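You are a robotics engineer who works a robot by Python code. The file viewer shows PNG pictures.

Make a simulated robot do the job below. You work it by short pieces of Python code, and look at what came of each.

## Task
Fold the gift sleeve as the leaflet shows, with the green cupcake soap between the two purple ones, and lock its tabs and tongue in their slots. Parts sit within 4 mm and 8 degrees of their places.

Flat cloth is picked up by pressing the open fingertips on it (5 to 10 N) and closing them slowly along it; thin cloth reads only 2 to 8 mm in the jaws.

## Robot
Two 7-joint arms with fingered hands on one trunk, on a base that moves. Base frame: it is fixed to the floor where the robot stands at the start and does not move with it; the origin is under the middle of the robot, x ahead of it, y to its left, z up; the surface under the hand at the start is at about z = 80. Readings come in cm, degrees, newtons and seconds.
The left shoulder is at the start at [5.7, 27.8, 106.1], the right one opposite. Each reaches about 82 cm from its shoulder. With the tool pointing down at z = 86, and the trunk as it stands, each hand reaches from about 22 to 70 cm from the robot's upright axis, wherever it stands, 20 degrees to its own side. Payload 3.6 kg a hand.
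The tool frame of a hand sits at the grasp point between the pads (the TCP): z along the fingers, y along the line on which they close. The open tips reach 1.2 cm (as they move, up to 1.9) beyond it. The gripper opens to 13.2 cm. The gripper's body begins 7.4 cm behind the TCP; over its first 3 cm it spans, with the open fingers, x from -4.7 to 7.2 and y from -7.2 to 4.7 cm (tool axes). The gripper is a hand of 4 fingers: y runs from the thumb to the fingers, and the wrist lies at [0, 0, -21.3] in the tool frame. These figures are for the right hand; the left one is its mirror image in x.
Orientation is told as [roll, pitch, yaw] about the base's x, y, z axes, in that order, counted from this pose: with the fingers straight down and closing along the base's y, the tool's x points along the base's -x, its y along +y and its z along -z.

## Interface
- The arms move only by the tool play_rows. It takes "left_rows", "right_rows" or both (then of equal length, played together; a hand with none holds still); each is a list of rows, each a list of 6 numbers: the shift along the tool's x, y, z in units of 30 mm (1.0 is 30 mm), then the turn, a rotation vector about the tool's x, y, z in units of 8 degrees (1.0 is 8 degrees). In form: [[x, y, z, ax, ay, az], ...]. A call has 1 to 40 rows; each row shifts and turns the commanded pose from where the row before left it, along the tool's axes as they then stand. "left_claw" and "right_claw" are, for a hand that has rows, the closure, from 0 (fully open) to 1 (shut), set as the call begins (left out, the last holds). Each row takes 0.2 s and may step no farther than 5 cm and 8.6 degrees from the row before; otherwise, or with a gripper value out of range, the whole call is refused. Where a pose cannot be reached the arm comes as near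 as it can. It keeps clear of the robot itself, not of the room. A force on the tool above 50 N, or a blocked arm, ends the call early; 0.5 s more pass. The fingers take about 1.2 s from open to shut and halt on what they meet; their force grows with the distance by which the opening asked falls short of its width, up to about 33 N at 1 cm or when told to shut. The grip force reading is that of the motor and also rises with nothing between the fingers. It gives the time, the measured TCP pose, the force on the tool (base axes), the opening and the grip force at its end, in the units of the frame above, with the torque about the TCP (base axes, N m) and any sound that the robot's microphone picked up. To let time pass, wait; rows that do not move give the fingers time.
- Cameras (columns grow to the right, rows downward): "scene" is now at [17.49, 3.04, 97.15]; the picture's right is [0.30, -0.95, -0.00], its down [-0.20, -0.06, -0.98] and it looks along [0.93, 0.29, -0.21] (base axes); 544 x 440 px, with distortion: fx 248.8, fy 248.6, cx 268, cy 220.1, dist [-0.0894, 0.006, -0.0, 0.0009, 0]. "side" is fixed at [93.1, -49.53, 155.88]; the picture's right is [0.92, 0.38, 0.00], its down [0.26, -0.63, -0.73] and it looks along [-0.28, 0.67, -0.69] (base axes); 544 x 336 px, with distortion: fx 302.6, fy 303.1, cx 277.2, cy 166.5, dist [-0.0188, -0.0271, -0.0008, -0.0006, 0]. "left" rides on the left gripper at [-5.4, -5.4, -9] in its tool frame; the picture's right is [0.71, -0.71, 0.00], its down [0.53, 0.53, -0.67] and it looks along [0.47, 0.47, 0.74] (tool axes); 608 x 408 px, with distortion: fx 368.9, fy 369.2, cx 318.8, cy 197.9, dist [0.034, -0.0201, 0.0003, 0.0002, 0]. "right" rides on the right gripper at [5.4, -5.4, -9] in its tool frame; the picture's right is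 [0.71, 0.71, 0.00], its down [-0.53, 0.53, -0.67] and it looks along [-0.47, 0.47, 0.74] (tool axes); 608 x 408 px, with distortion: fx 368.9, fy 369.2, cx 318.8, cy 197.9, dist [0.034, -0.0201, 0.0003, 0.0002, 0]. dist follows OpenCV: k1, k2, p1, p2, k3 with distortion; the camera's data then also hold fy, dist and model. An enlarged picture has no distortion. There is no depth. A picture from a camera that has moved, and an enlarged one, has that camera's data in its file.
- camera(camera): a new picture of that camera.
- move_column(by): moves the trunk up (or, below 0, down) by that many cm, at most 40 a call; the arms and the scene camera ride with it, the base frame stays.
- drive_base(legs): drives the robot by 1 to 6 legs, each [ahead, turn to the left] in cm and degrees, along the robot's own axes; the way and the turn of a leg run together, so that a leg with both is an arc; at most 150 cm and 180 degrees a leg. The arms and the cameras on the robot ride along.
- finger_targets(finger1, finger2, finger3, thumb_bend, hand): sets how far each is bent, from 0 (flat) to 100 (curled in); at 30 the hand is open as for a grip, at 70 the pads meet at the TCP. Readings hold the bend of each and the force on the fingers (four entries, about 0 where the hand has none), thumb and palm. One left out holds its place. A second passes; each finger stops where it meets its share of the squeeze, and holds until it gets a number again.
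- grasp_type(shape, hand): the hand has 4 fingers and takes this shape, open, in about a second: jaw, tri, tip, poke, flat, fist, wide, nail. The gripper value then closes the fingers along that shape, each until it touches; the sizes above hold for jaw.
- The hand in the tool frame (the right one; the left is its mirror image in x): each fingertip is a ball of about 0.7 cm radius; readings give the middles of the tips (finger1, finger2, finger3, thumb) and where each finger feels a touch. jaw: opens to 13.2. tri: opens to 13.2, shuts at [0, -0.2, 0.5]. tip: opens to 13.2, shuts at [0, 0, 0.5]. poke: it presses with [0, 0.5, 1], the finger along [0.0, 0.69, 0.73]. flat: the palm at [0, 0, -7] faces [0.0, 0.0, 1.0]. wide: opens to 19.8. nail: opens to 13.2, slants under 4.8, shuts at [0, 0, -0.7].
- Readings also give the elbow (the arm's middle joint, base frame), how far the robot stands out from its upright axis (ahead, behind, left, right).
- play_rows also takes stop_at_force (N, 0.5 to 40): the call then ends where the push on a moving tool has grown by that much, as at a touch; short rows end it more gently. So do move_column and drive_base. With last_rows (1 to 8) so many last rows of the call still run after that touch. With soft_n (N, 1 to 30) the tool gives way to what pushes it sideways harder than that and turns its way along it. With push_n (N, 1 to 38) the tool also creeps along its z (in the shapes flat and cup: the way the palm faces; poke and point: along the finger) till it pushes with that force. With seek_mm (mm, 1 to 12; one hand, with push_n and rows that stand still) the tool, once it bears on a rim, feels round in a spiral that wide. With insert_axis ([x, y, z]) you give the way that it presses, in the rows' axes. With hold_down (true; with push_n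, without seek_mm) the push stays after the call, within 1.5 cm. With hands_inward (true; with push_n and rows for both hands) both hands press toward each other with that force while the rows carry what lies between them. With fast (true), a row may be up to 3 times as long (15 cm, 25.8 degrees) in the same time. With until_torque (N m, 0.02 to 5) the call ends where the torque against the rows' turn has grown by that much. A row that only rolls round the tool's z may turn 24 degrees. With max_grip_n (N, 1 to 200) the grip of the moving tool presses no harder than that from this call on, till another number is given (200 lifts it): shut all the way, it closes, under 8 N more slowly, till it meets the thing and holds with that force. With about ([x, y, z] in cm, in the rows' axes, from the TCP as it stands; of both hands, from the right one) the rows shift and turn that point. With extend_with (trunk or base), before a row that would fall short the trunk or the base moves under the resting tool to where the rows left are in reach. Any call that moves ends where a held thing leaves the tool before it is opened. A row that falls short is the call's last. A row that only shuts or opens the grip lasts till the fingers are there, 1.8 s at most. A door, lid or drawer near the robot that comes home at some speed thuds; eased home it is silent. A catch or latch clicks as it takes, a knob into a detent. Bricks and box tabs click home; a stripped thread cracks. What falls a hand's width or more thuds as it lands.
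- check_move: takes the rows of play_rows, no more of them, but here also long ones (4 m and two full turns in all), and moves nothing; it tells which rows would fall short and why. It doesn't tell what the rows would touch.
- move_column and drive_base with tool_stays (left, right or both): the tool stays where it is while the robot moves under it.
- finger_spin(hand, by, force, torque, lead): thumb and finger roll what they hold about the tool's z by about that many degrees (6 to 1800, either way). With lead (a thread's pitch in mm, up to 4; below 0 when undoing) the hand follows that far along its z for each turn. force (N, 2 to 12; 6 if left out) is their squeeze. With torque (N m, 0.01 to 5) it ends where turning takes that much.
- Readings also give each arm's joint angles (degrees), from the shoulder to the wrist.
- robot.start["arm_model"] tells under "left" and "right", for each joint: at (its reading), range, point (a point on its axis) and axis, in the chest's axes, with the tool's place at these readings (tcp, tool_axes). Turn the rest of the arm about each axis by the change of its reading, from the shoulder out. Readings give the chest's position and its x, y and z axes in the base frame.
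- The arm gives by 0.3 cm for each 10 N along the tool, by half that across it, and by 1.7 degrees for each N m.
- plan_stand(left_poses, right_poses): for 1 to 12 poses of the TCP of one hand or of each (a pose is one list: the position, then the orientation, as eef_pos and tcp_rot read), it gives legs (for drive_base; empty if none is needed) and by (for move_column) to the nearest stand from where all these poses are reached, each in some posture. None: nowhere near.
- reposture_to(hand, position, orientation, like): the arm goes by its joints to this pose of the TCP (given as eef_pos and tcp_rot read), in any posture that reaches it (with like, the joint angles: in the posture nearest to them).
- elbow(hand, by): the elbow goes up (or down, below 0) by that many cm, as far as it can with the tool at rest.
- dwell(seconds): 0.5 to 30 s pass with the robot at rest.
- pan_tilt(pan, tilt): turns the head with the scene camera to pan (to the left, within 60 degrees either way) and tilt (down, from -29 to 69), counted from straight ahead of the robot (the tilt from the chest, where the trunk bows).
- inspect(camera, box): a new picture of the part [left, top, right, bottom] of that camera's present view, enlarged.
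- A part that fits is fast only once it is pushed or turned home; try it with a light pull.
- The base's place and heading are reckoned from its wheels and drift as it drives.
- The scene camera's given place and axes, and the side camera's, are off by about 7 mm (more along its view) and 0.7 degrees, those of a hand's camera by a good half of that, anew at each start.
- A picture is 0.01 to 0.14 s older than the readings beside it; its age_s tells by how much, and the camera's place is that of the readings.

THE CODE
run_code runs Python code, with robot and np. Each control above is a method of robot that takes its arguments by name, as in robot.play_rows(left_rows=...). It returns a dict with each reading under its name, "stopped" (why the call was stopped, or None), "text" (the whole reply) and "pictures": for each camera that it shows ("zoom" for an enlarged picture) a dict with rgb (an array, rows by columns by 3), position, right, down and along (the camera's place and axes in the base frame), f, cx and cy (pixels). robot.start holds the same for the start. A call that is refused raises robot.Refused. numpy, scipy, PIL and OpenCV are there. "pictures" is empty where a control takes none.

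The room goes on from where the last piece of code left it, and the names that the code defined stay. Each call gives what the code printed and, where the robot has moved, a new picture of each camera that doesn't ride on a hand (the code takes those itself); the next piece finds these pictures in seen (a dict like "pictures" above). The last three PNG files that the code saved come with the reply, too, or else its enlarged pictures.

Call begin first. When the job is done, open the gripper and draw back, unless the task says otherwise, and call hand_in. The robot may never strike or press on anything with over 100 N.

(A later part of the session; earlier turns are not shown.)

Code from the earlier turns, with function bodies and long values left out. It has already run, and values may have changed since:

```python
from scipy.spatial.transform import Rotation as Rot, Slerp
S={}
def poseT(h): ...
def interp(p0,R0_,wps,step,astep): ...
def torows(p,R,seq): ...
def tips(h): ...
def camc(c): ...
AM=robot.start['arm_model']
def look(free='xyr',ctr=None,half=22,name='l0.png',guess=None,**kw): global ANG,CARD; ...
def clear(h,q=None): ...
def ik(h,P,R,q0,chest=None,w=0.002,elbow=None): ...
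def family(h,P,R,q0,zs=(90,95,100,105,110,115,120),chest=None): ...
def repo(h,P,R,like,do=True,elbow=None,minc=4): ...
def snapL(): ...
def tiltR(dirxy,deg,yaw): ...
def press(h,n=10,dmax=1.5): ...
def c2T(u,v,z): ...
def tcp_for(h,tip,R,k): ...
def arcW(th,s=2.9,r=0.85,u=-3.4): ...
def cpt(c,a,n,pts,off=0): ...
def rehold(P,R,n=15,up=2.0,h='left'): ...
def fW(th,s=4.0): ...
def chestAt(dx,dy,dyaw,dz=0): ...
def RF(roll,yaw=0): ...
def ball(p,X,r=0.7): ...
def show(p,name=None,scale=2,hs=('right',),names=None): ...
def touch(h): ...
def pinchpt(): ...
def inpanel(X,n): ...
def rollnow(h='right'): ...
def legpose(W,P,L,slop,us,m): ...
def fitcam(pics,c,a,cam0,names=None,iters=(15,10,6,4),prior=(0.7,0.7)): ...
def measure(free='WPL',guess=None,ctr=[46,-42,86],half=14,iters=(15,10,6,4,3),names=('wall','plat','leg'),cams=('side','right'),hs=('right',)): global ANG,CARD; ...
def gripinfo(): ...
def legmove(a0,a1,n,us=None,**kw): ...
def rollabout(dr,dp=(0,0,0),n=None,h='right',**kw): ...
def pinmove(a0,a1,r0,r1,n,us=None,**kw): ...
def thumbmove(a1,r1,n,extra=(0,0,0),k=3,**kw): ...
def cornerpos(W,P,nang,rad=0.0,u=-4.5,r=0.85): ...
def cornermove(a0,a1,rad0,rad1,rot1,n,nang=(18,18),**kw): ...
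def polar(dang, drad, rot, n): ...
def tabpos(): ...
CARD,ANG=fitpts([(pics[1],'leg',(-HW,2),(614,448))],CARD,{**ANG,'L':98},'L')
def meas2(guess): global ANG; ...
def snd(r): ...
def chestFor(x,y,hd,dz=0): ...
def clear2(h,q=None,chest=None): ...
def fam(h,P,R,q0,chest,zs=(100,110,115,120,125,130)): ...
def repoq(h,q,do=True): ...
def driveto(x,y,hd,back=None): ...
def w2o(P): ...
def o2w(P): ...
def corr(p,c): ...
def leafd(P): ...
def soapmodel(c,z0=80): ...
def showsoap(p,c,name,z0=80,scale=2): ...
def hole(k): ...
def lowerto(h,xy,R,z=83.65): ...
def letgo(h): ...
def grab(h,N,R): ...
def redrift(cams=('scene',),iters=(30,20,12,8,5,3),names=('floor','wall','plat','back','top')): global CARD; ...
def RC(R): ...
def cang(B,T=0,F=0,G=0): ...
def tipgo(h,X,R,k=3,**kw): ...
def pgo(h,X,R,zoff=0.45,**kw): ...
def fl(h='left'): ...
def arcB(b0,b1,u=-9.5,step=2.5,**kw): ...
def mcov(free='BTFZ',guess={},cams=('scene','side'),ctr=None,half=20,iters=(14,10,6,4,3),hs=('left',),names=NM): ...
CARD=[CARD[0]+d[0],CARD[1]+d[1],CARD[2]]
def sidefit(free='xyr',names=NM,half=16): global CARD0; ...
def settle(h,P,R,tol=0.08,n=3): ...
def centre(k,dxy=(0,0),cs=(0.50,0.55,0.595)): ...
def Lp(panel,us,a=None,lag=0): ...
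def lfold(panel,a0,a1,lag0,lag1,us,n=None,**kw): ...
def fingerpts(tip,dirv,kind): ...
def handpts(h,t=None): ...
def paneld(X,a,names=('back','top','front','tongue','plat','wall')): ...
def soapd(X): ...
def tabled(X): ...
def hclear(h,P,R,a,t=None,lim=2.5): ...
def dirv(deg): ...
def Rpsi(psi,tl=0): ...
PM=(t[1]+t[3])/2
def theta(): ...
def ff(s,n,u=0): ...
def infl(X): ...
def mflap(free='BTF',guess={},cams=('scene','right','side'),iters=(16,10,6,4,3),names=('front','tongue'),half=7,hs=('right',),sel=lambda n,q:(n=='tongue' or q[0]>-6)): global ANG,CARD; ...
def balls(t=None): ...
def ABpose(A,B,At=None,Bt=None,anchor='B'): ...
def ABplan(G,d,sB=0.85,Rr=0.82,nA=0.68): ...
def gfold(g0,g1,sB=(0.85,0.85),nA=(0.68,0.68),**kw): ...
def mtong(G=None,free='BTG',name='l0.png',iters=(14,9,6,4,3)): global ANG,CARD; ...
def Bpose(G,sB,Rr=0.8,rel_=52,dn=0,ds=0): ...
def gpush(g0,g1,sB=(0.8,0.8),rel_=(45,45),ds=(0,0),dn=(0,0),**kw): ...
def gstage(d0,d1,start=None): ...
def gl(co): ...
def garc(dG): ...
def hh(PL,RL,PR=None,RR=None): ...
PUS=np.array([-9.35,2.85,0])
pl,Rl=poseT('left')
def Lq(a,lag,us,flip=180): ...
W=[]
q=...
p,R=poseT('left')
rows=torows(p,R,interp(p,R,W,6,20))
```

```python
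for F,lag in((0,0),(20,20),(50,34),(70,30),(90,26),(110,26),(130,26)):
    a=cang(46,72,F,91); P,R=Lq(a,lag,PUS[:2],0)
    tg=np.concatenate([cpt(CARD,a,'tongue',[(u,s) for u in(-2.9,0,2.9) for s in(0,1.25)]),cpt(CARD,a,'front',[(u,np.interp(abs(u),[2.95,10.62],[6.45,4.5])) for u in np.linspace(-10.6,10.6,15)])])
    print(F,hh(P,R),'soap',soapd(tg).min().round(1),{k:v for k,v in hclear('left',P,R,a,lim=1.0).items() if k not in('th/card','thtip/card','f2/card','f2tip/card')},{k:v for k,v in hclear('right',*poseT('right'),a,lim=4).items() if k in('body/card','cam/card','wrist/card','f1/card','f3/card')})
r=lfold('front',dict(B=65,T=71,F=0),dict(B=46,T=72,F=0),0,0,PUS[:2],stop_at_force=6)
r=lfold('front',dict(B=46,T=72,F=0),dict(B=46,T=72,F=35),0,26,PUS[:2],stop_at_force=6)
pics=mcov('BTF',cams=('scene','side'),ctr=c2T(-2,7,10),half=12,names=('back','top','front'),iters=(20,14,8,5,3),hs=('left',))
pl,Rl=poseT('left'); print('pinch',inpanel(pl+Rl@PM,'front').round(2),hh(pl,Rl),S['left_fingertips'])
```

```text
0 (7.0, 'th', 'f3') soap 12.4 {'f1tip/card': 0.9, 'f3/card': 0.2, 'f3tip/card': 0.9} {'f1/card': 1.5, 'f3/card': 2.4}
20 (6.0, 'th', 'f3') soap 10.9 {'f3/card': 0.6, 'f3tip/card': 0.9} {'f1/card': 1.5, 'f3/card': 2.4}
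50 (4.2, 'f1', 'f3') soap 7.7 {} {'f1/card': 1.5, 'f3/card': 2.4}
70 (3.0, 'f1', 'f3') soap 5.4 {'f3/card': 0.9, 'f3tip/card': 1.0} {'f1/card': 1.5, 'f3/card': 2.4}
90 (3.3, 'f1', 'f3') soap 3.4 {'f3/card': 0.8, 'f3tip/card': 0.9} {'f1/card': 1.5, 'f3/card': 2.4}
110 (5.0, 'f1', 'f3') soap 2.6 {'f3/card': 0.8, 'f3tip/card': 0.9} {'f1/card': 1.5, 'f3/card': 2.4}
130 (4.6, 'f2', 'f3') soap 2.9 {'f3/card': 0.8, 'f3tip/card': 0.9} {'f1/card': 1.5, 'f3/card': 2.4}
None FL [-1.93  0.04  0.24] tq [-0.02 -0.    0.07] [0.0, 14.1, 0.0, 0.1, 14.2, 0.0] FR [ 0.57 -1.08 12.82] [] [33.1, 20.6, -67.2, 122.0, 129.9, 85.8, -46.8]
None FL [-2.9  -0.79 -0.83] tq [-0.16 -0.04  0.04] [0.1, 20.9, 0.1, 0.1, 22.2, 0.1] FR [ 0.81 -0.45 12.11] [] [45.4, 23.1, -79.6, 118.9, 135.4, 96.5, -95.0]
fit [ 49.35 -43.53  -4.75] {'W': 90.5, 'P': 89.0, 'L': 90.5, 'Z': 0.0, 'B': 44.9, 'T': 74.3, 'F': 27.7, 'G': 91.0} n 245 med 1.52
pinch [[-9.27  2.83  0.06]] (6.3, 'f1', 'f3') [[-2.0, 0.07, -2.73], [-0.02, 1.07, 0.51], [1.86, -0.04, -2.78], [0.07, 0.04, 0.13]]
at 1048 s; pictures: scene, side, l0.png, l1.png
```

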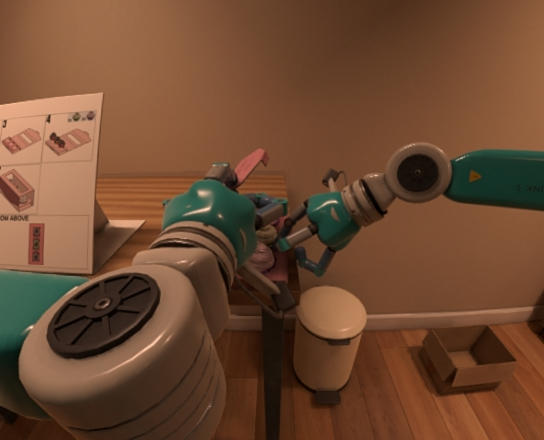

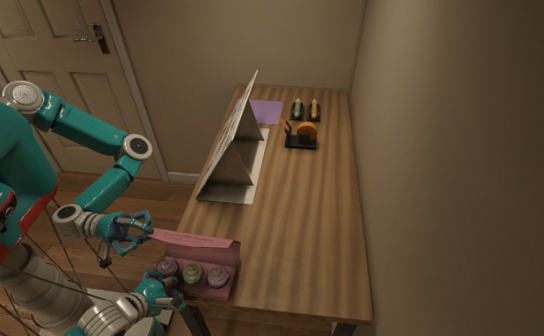

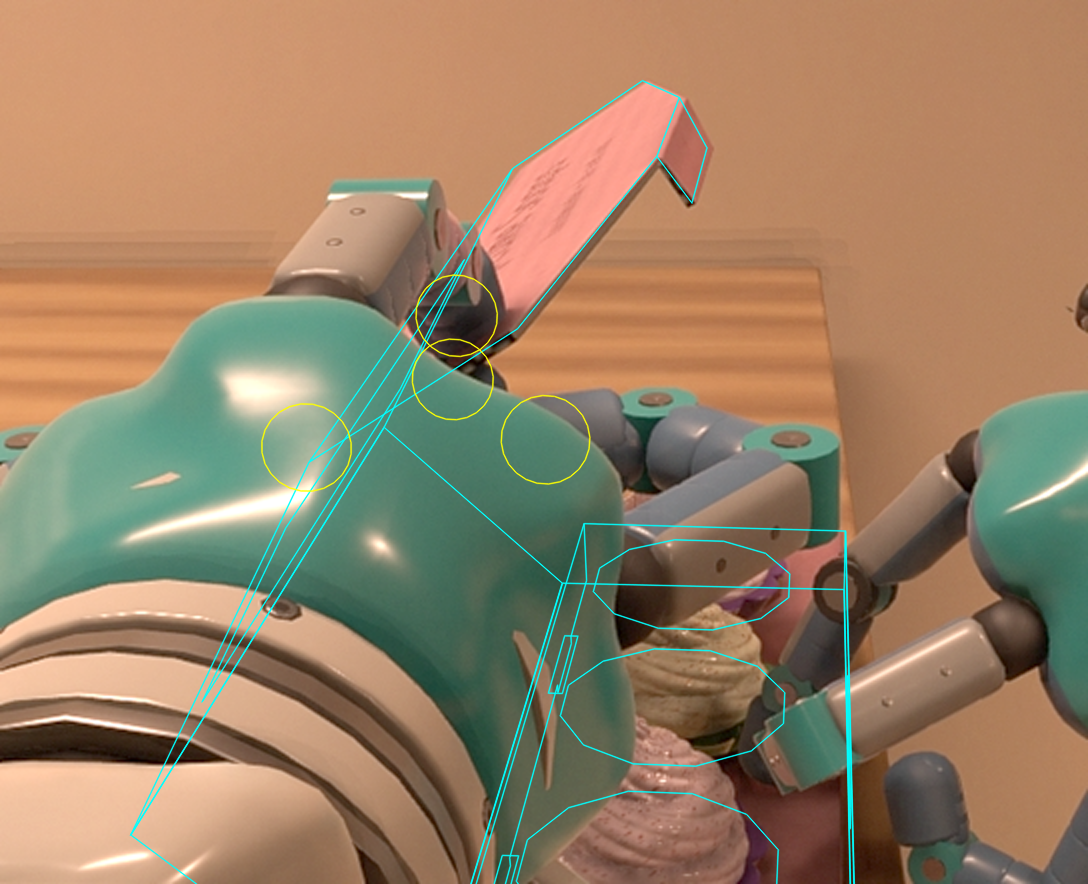

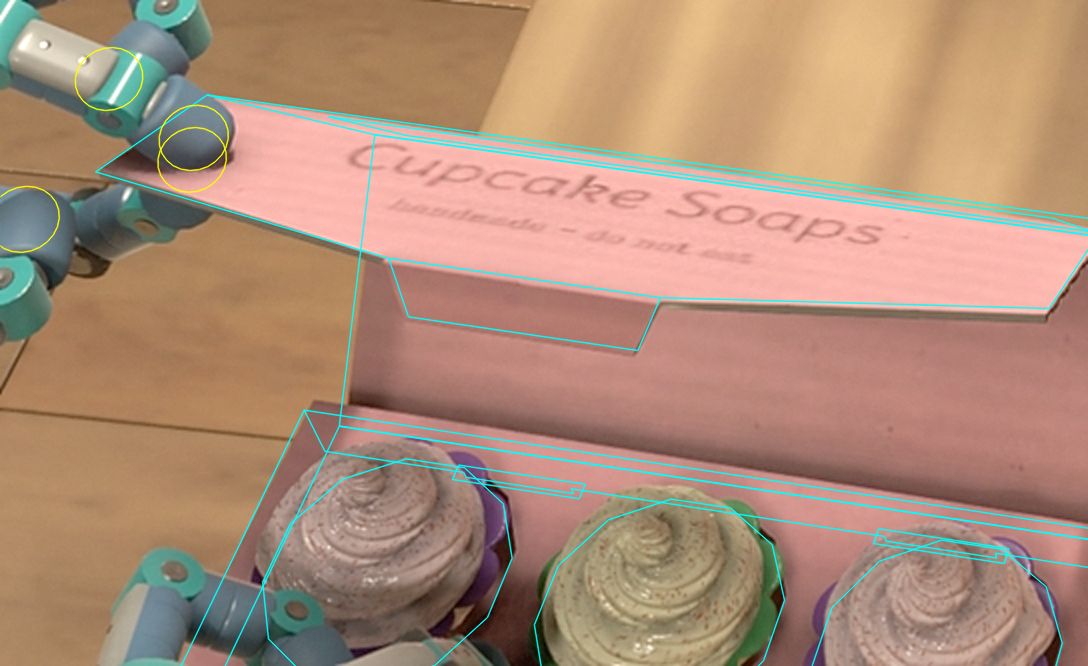

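```python
pics=mcov('xyrBTF',cams=('scene','side','right'),ctr=c2T(-2,6,7),half=16,names=('plat','wall','back','top','front'),iters=(10,8,5,3),hs=('left',))
pl,Rl=poseT('left'); print('pinch',inpanel(pl+Rl@PM,'front').round(2),inpanel(tips('right')[3],'floor').round(2))
```

```text
fit [ 49.29 -43.25  -5.39] {'W': 90.5, 'P': 89.0, 'L': 90.5, 'Z': 0.0, 'B': 45.7, 'T': 75.3, 'F': 25.2, 'G': 91.0} n 686 med 0.53
pinch [[-9.26  2.91  0.06]] [[-3.28  1.31  2.79]]
at 1048 s; pictures: l0.png, l1.png, l2.png
```

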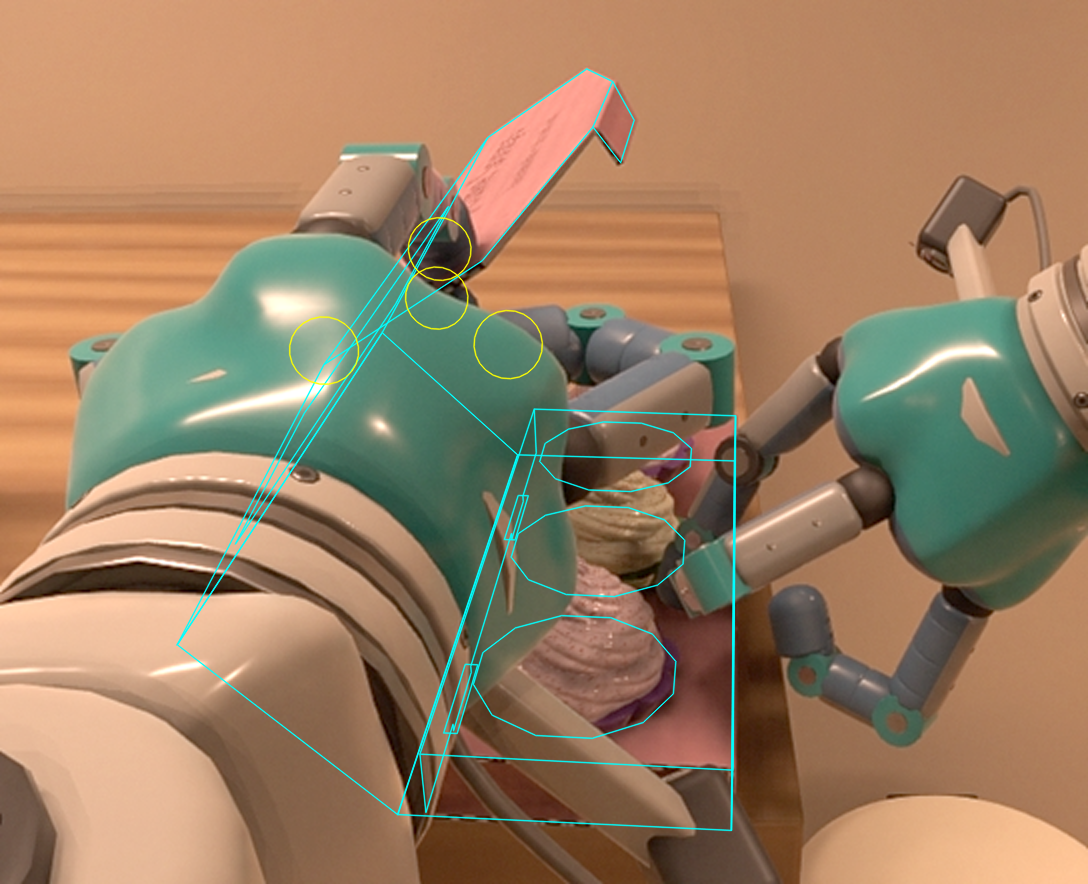

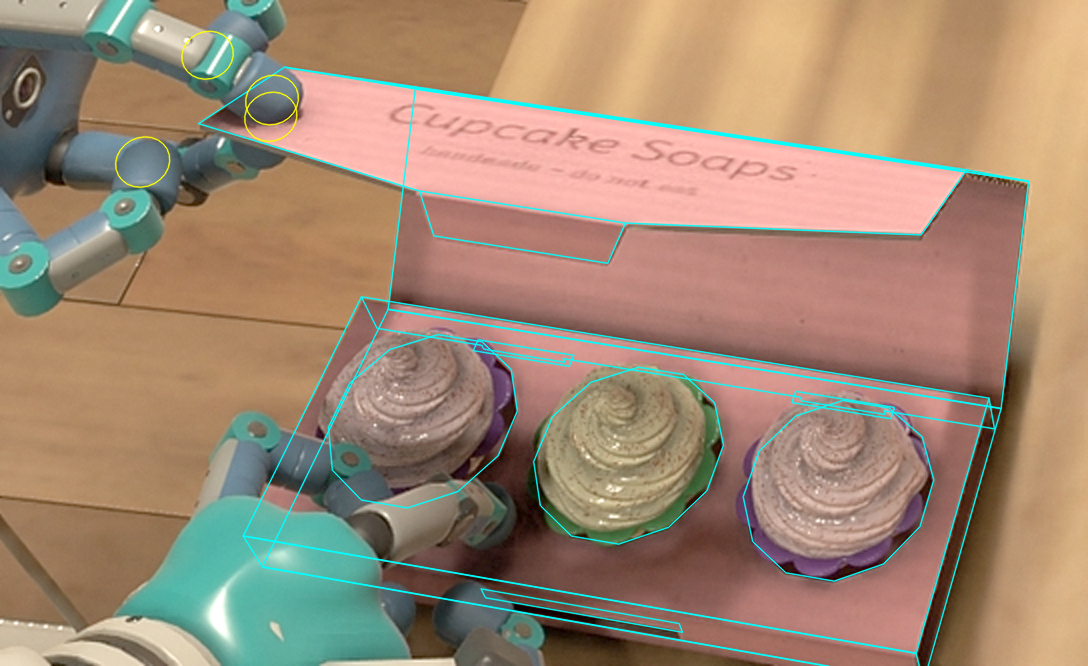

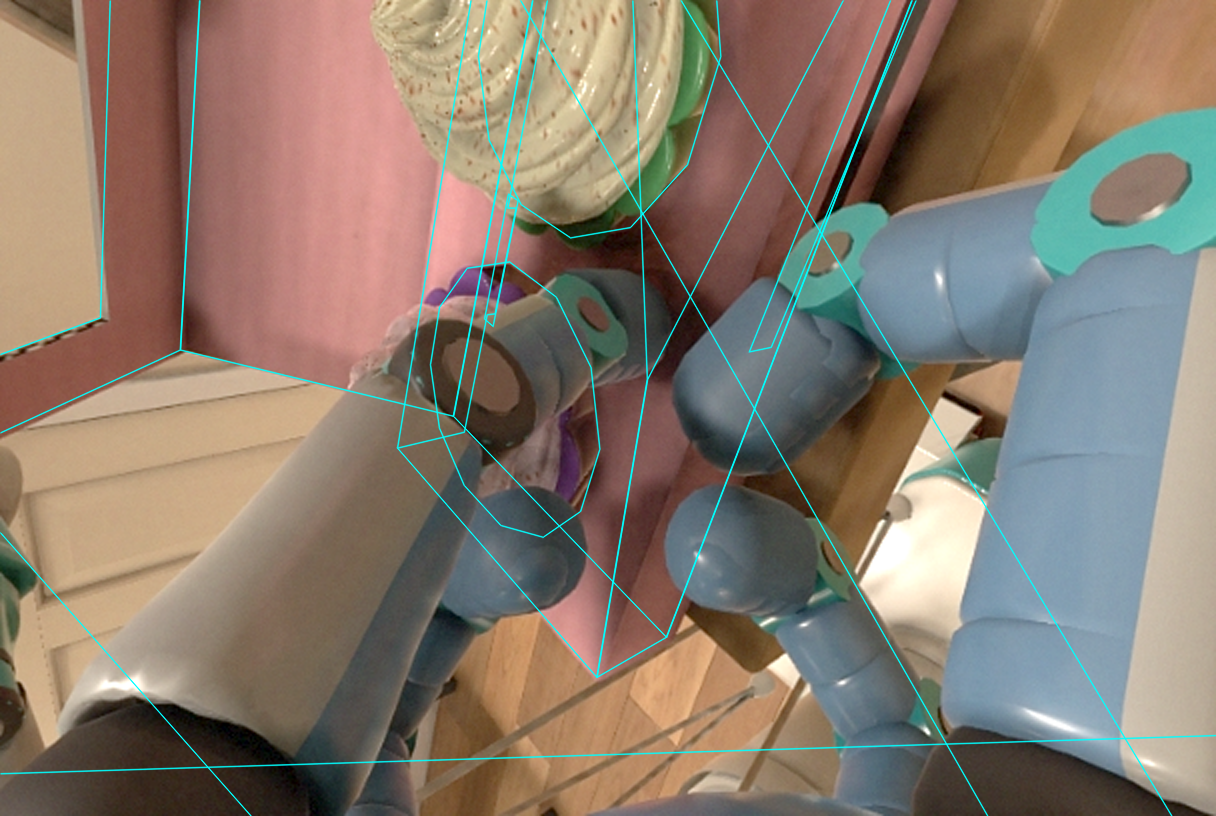

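```python
PUS=np.array([-9.28,2.88,0])
r=lfold('front',dict(B=46,T=75,F=26),dict(B=46,T=73,F=70),33,32,PUS[:2],stop_at_force=6)
pics=mcov('BTF',cams=('scene','side','right'),ctr=c2T(-2,6,8),half=14,names=('back','top','front'),iters=(20,14,8,5,3),hs=('left',))
pl,Rl=poseT('left'); print('pinch',inpanel(pl+Rl@PM,'front').round(2),hh(pl,Rl),S['left_fingertips'])
```

```text
None FL [-0.15 -0.78 -0.91] tq [-0.13 -0.02 -0.01] [0.0, 18.4, 0.0, 0.0, 19.0, 0.1] FR [ 0.61 -0.44 12.8 ] [] [48.3, 24.1, -84.7, 116.8, 136.3, 97.9, -131.3]
fit [ 49.29 -43.25  -5.39] {'W': 90.5, 'P': 89.0, 'L': 90.5, 'Z': 0.0, 'B': 46.9, 'T': 72.6, 'F': 69.8, 'G': 91.0} n 295 med 1.07
pinch [[-9.21  2.71  0.28]] (3.0, 'f1', 'f3') [[-2.0, 0.07, -2.73], [-0.02, 1.07, 0.51], [1.86, -0.04, -2.78], [0.07, 0.04, 0.13]]
at 1053 s; pictures: scene, side, l0.png, l1.png, l2.png
```

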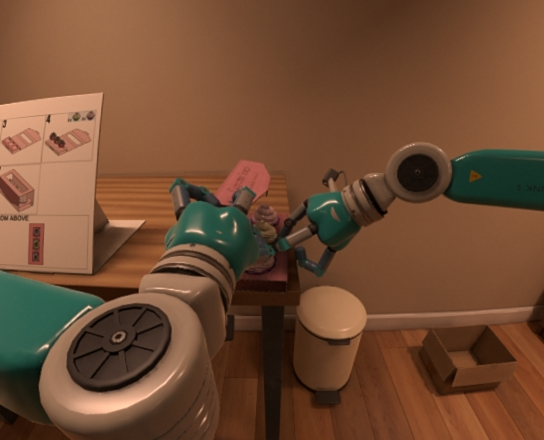

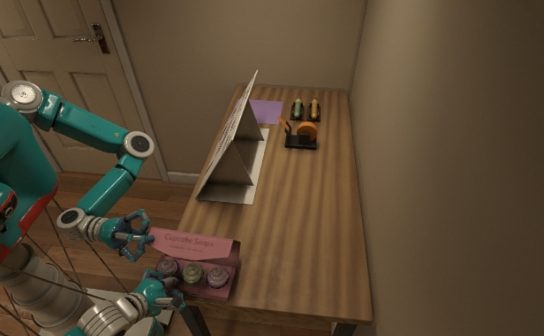

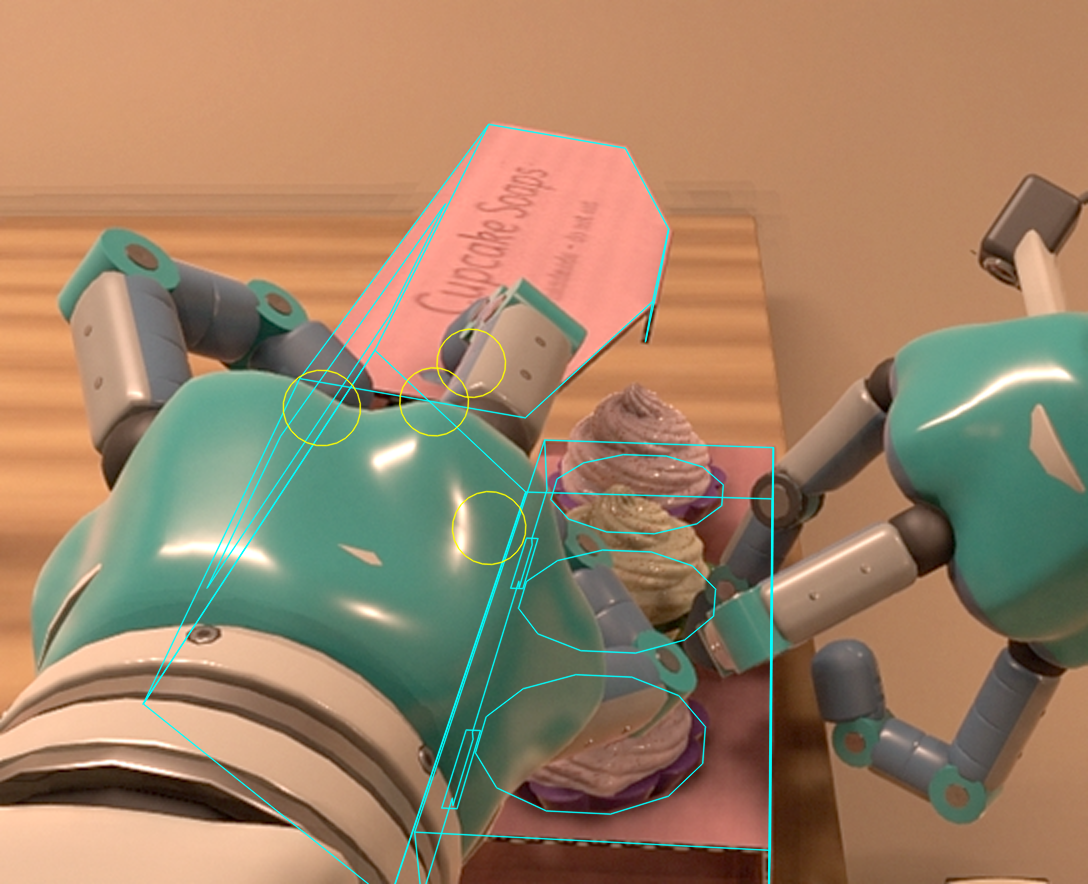

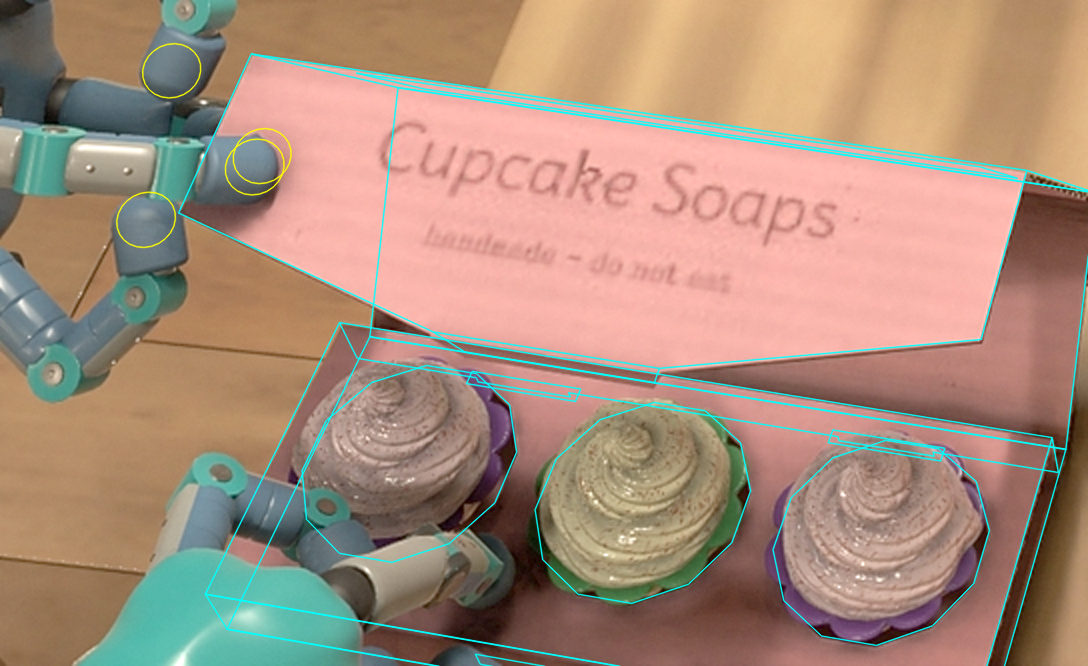

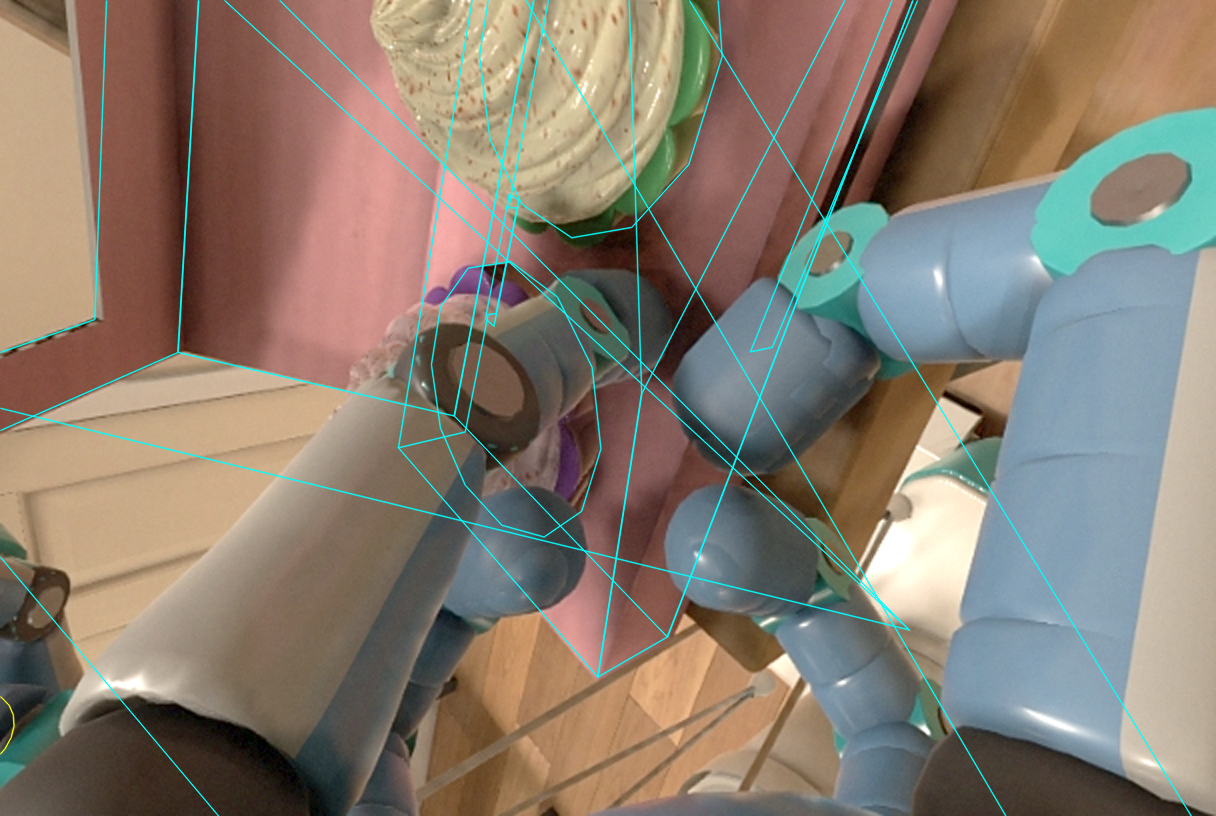

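```python
ANG.update(B=46,T=73,F=70)
r=lfold('front',dict(B=46,T=73,F=70),dict(B=45,T=66,F=110),32,30,PUS[:2],stop_at_force=6)
pics=mcov('BTF',cams=('scene','side'),ctr=c2T(-2,7,9),half=13,names=('back','top','front'),iters=(20,14,8,5,3),hs=('left',))
pl,Rl=poseT('left'); print('pinch',inpanel(pl+Rl@PM,'front').round(2),hh(pl,Rl),'dR',Rot.from_matrix(Rl@Lp('front',PUS[:2])[1].T).as_rotvec(degrees=True).round(1))
```

```text
None FL [ 0.21 -0.71 -0.98] tq [-0.13 -0.04 -0.05] [0.0, 17.7, 0.0, 0.1, 17.9, 0.1] FR [-0.36 -0.73 14.43] [] [50.5, 27.9, -88.0, 118.7, 137.9, 99.3, -157.4]
fit [ 49.29 -43.25  -5.39] {'W': 90.5, 'P': 89.0, 'L': 90.5, 'Z': 0.0, 'B': 42.8, 'T': 65.9, 'F': 98.2, 'G': 91.0} n 143 med 1.1
pinch [[-9.35  3.34  0.15]] (5.8, 'f1', 'f3') dR [44.1 -4.  -0. ]
at 1057 s; pictures: scene, side, l0.png, l1.png
```

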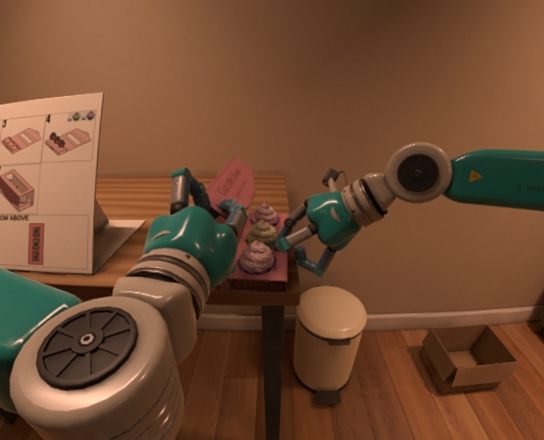

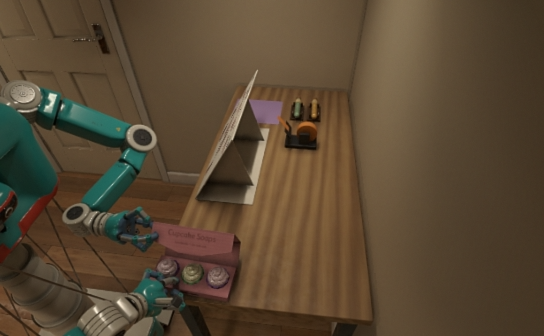

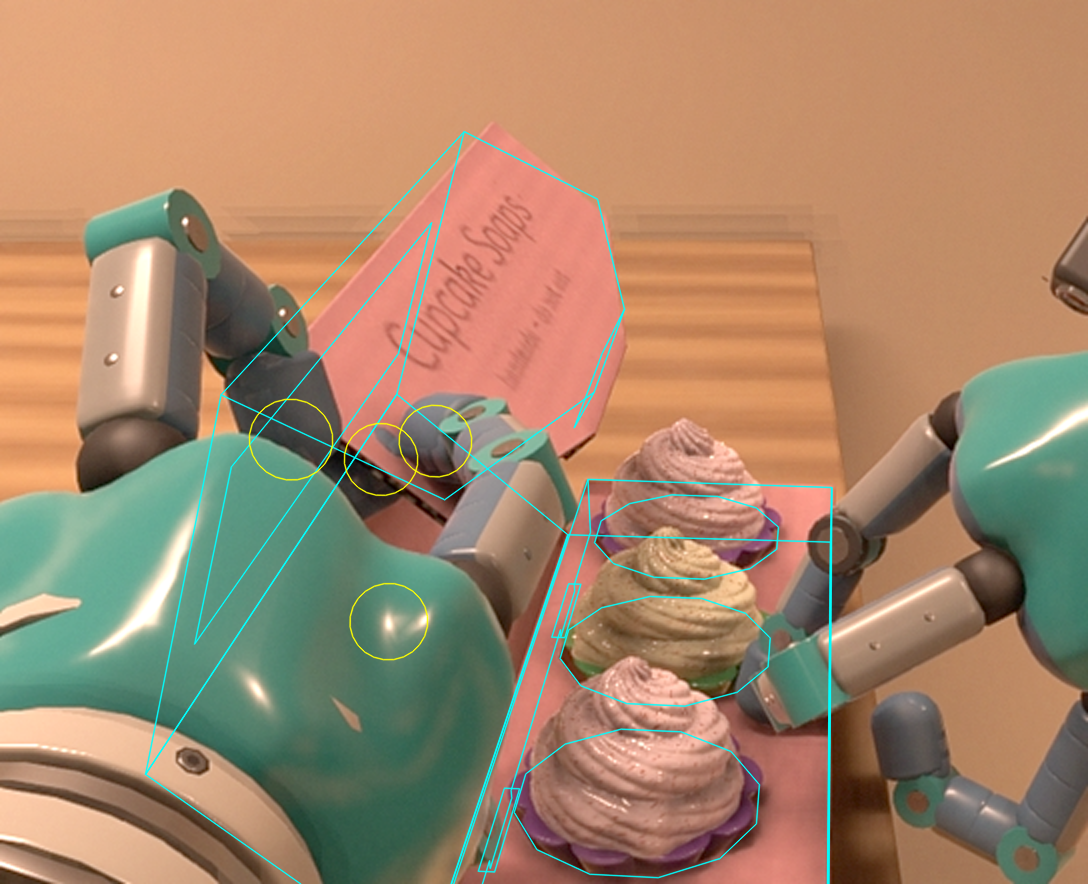

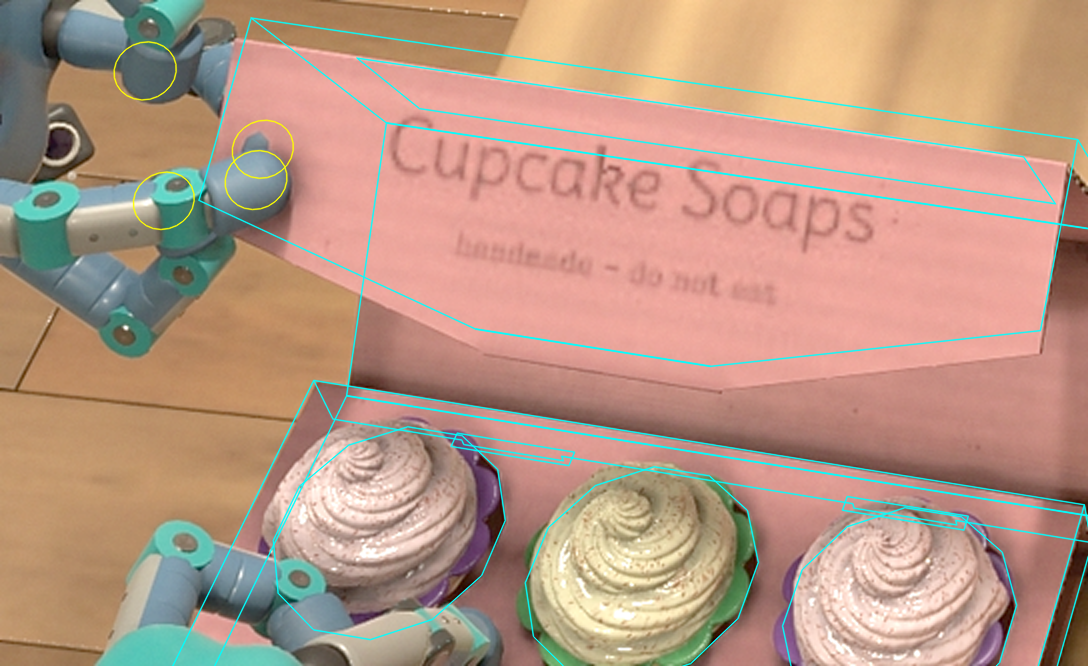

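```python
pics=mcov('BTF',guess=dict(B=46,T=66,F=110),cams=('scene','side'),ctr=c2T(-2,7,9),half=13,names=('front',),iters=(8,5,3),hs=('left',))
def lrep():
    pl,Rl=poseT('left'); print('pinch',inpanel(pl+Rl@PM,'front').round(2),hh(pl,Rl),'dR',Rot.from_matrix(Rl@Lp('front',PUS[:2])[1].T).as_rotvec(degrees=True).round(1))
lrep()
```

```text
fit [ 49.29 -43.25  -5.39] {'W': 90.5, 'P': 89.0, 'L': 90.5, 'Z': 0.0, 'B': 47.7, 'T': 63.7, 'F': 109.3, 'G': 91.0} n 86 med 0.26
pinch [[-9.35  2.82  0.14]] (5.8, 'f1', 'f3') dR [30.3 -2.7  0. ]
at 1057 s; pictures: l0.png, l1.png
```

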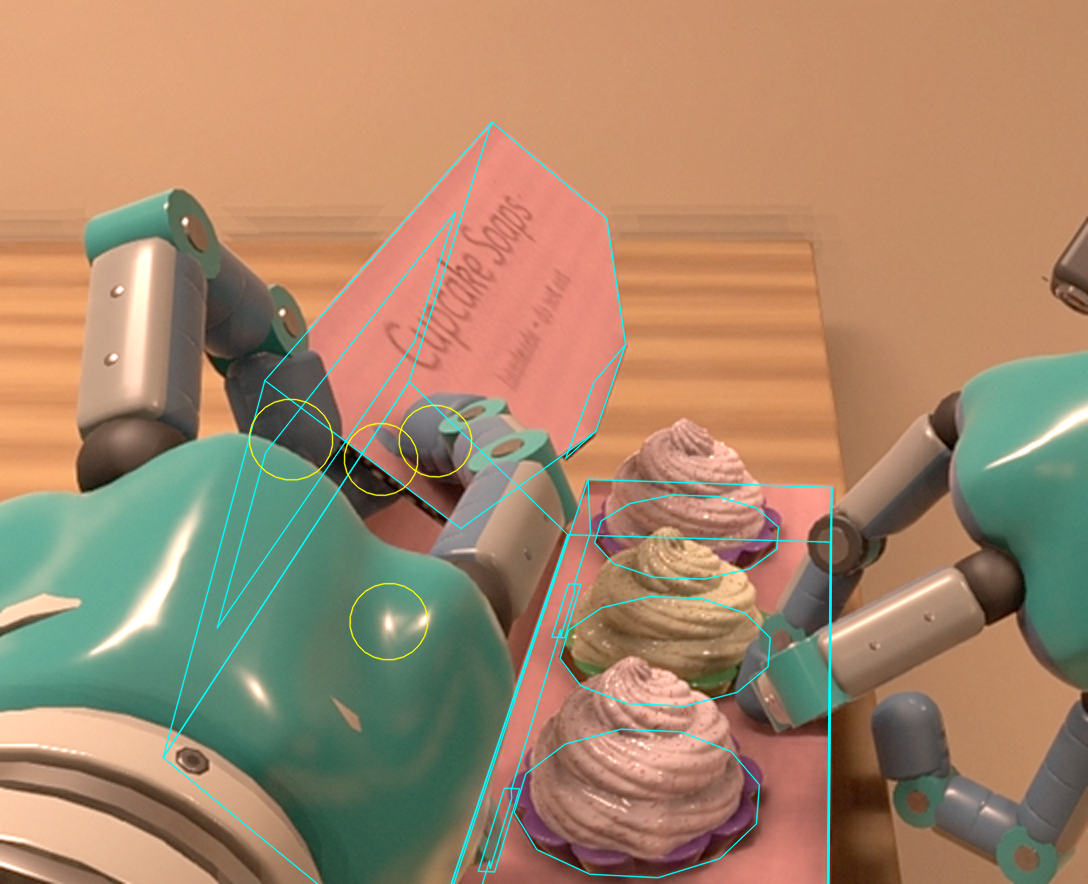

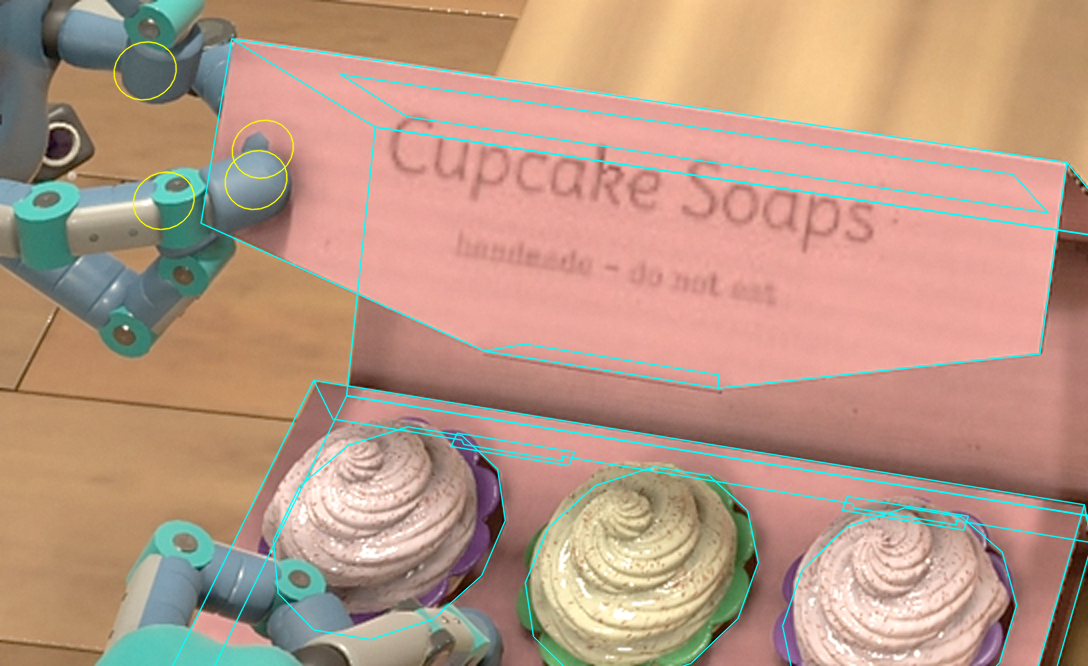

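```python
for F in(109,118,124,128):
    a=cang(47,62,F,91); P,R=Lq(a,30,PUS[:2],0)
    print(F,{n:round(float(paneld(P+Q@R.T,a,('top','back')).min()-r),2) for n,(Q,r) in handpts('left').items() if n in('th','thtip','f3','f3tip','f1')}, 'tongue-back',paneld(cpt(CARD,a,'tongue',[(0,1.25)]),a,('top','back')).round(1))
p=camc('left'); show(p,'l0.png',hs=('left',),names=('front','top','tongue','back'))
```

```text
109 {'f1': 3.89, 'f3': 0.86, 'f3tip': 1.11, 'th': 0.13, 'thtip': 1.49} tongue-back [5.6]
118 {'f1': 3.25, 'f3': 0.86, 'f3tip': 1.11, 'th': -0.23, 'thtip': 1.26} tongue-back [5.]
124 {'f1': 2.78, 'f3': 0.86, 'f3tip': 1.11, 'th': -0.43, 'thtip': 1.08} tongue-back [4.5]
128 {'f1': 2.45, 'f3': 0.86, 'f3tip': 1.11, 'th': -0.53, 'thtip': 0.94} tongue-back [4.2]
at 1057 s; pictures: l0.png
```

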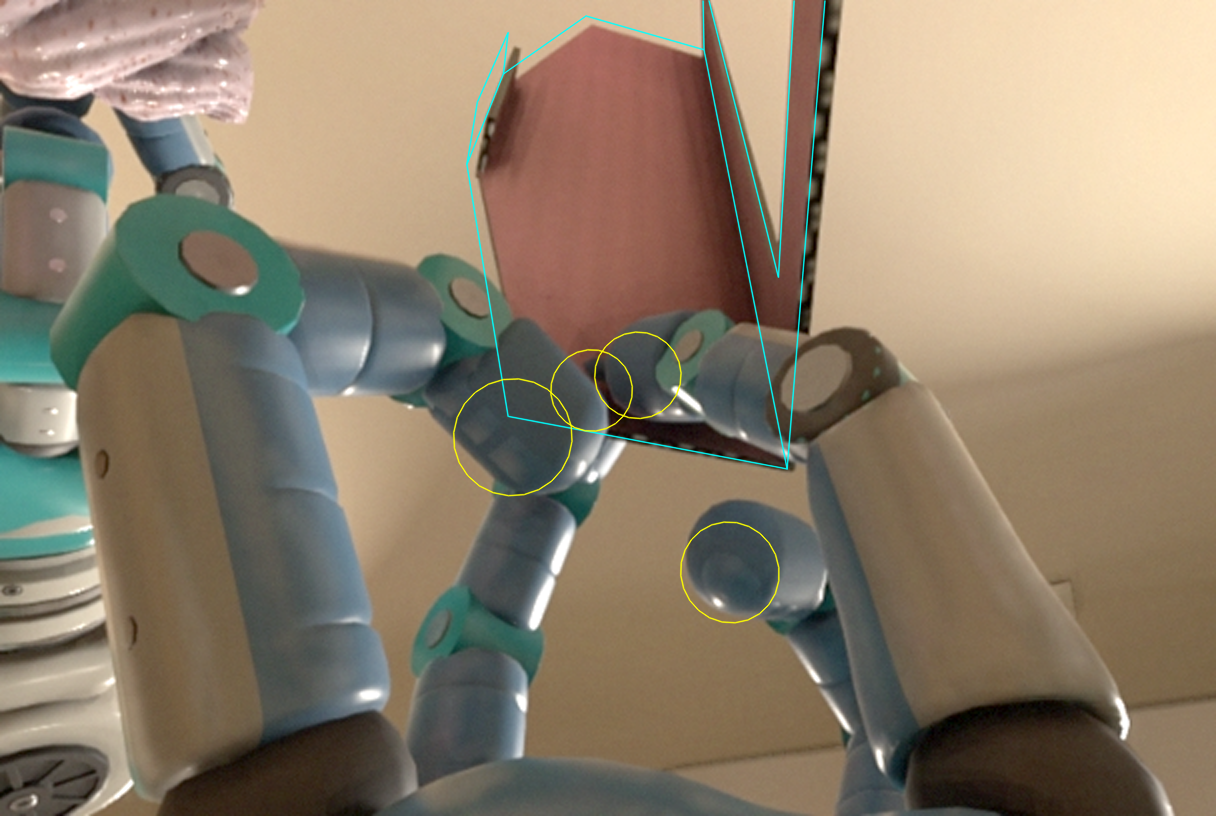

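```python
r=lfold('front',dict(B=47,T=64,F=110),dict(B=47,T=62,F=120),30,30,PUS[:2],stop_at_force=5); print(S['left_touch'])
pics=mcov('BTF',cams=('scene','side'),ctr=c2T(-2,7,9),half=13,names=('front',),iters=(8,5,3),hs=('left',)); lrep()
p=camc('left'); show(p,'l2.png',hs=('left',),names=('front','top','tongue','back'))
```

```text
None FL [-0.27 -2.52 -2.06] tq [-0.22 -0.02  0.05] [0.1, 18.8, 0.1, 0.0, 26.1, 0.1] FR [-0.3   0.03 14.09] [] [51.9, 28.8, -89.8, 119.0, 138.4, 100.3, -163.0]
[None, [-0.13, 0.74, 0.51], None, [0.23, 0.32, 0.13]]
fit [ 49.29 -43.25  -5.39] {'W': 90.5, 'P': 89.0, 'L': 90.5, 'Z': 0.0, 'B': 46.5, 'T': 63.0, 'F': 116.5, 'G': 91.0} n 82 med 0.38
pinch [[-9.34  2.87  0.28]] (6.4, 'f2', 'f3') dR [32.5 -3.1  0.3]
at 1059 s; pictures: scene, side, l0.png, l1.png, l2.png
```

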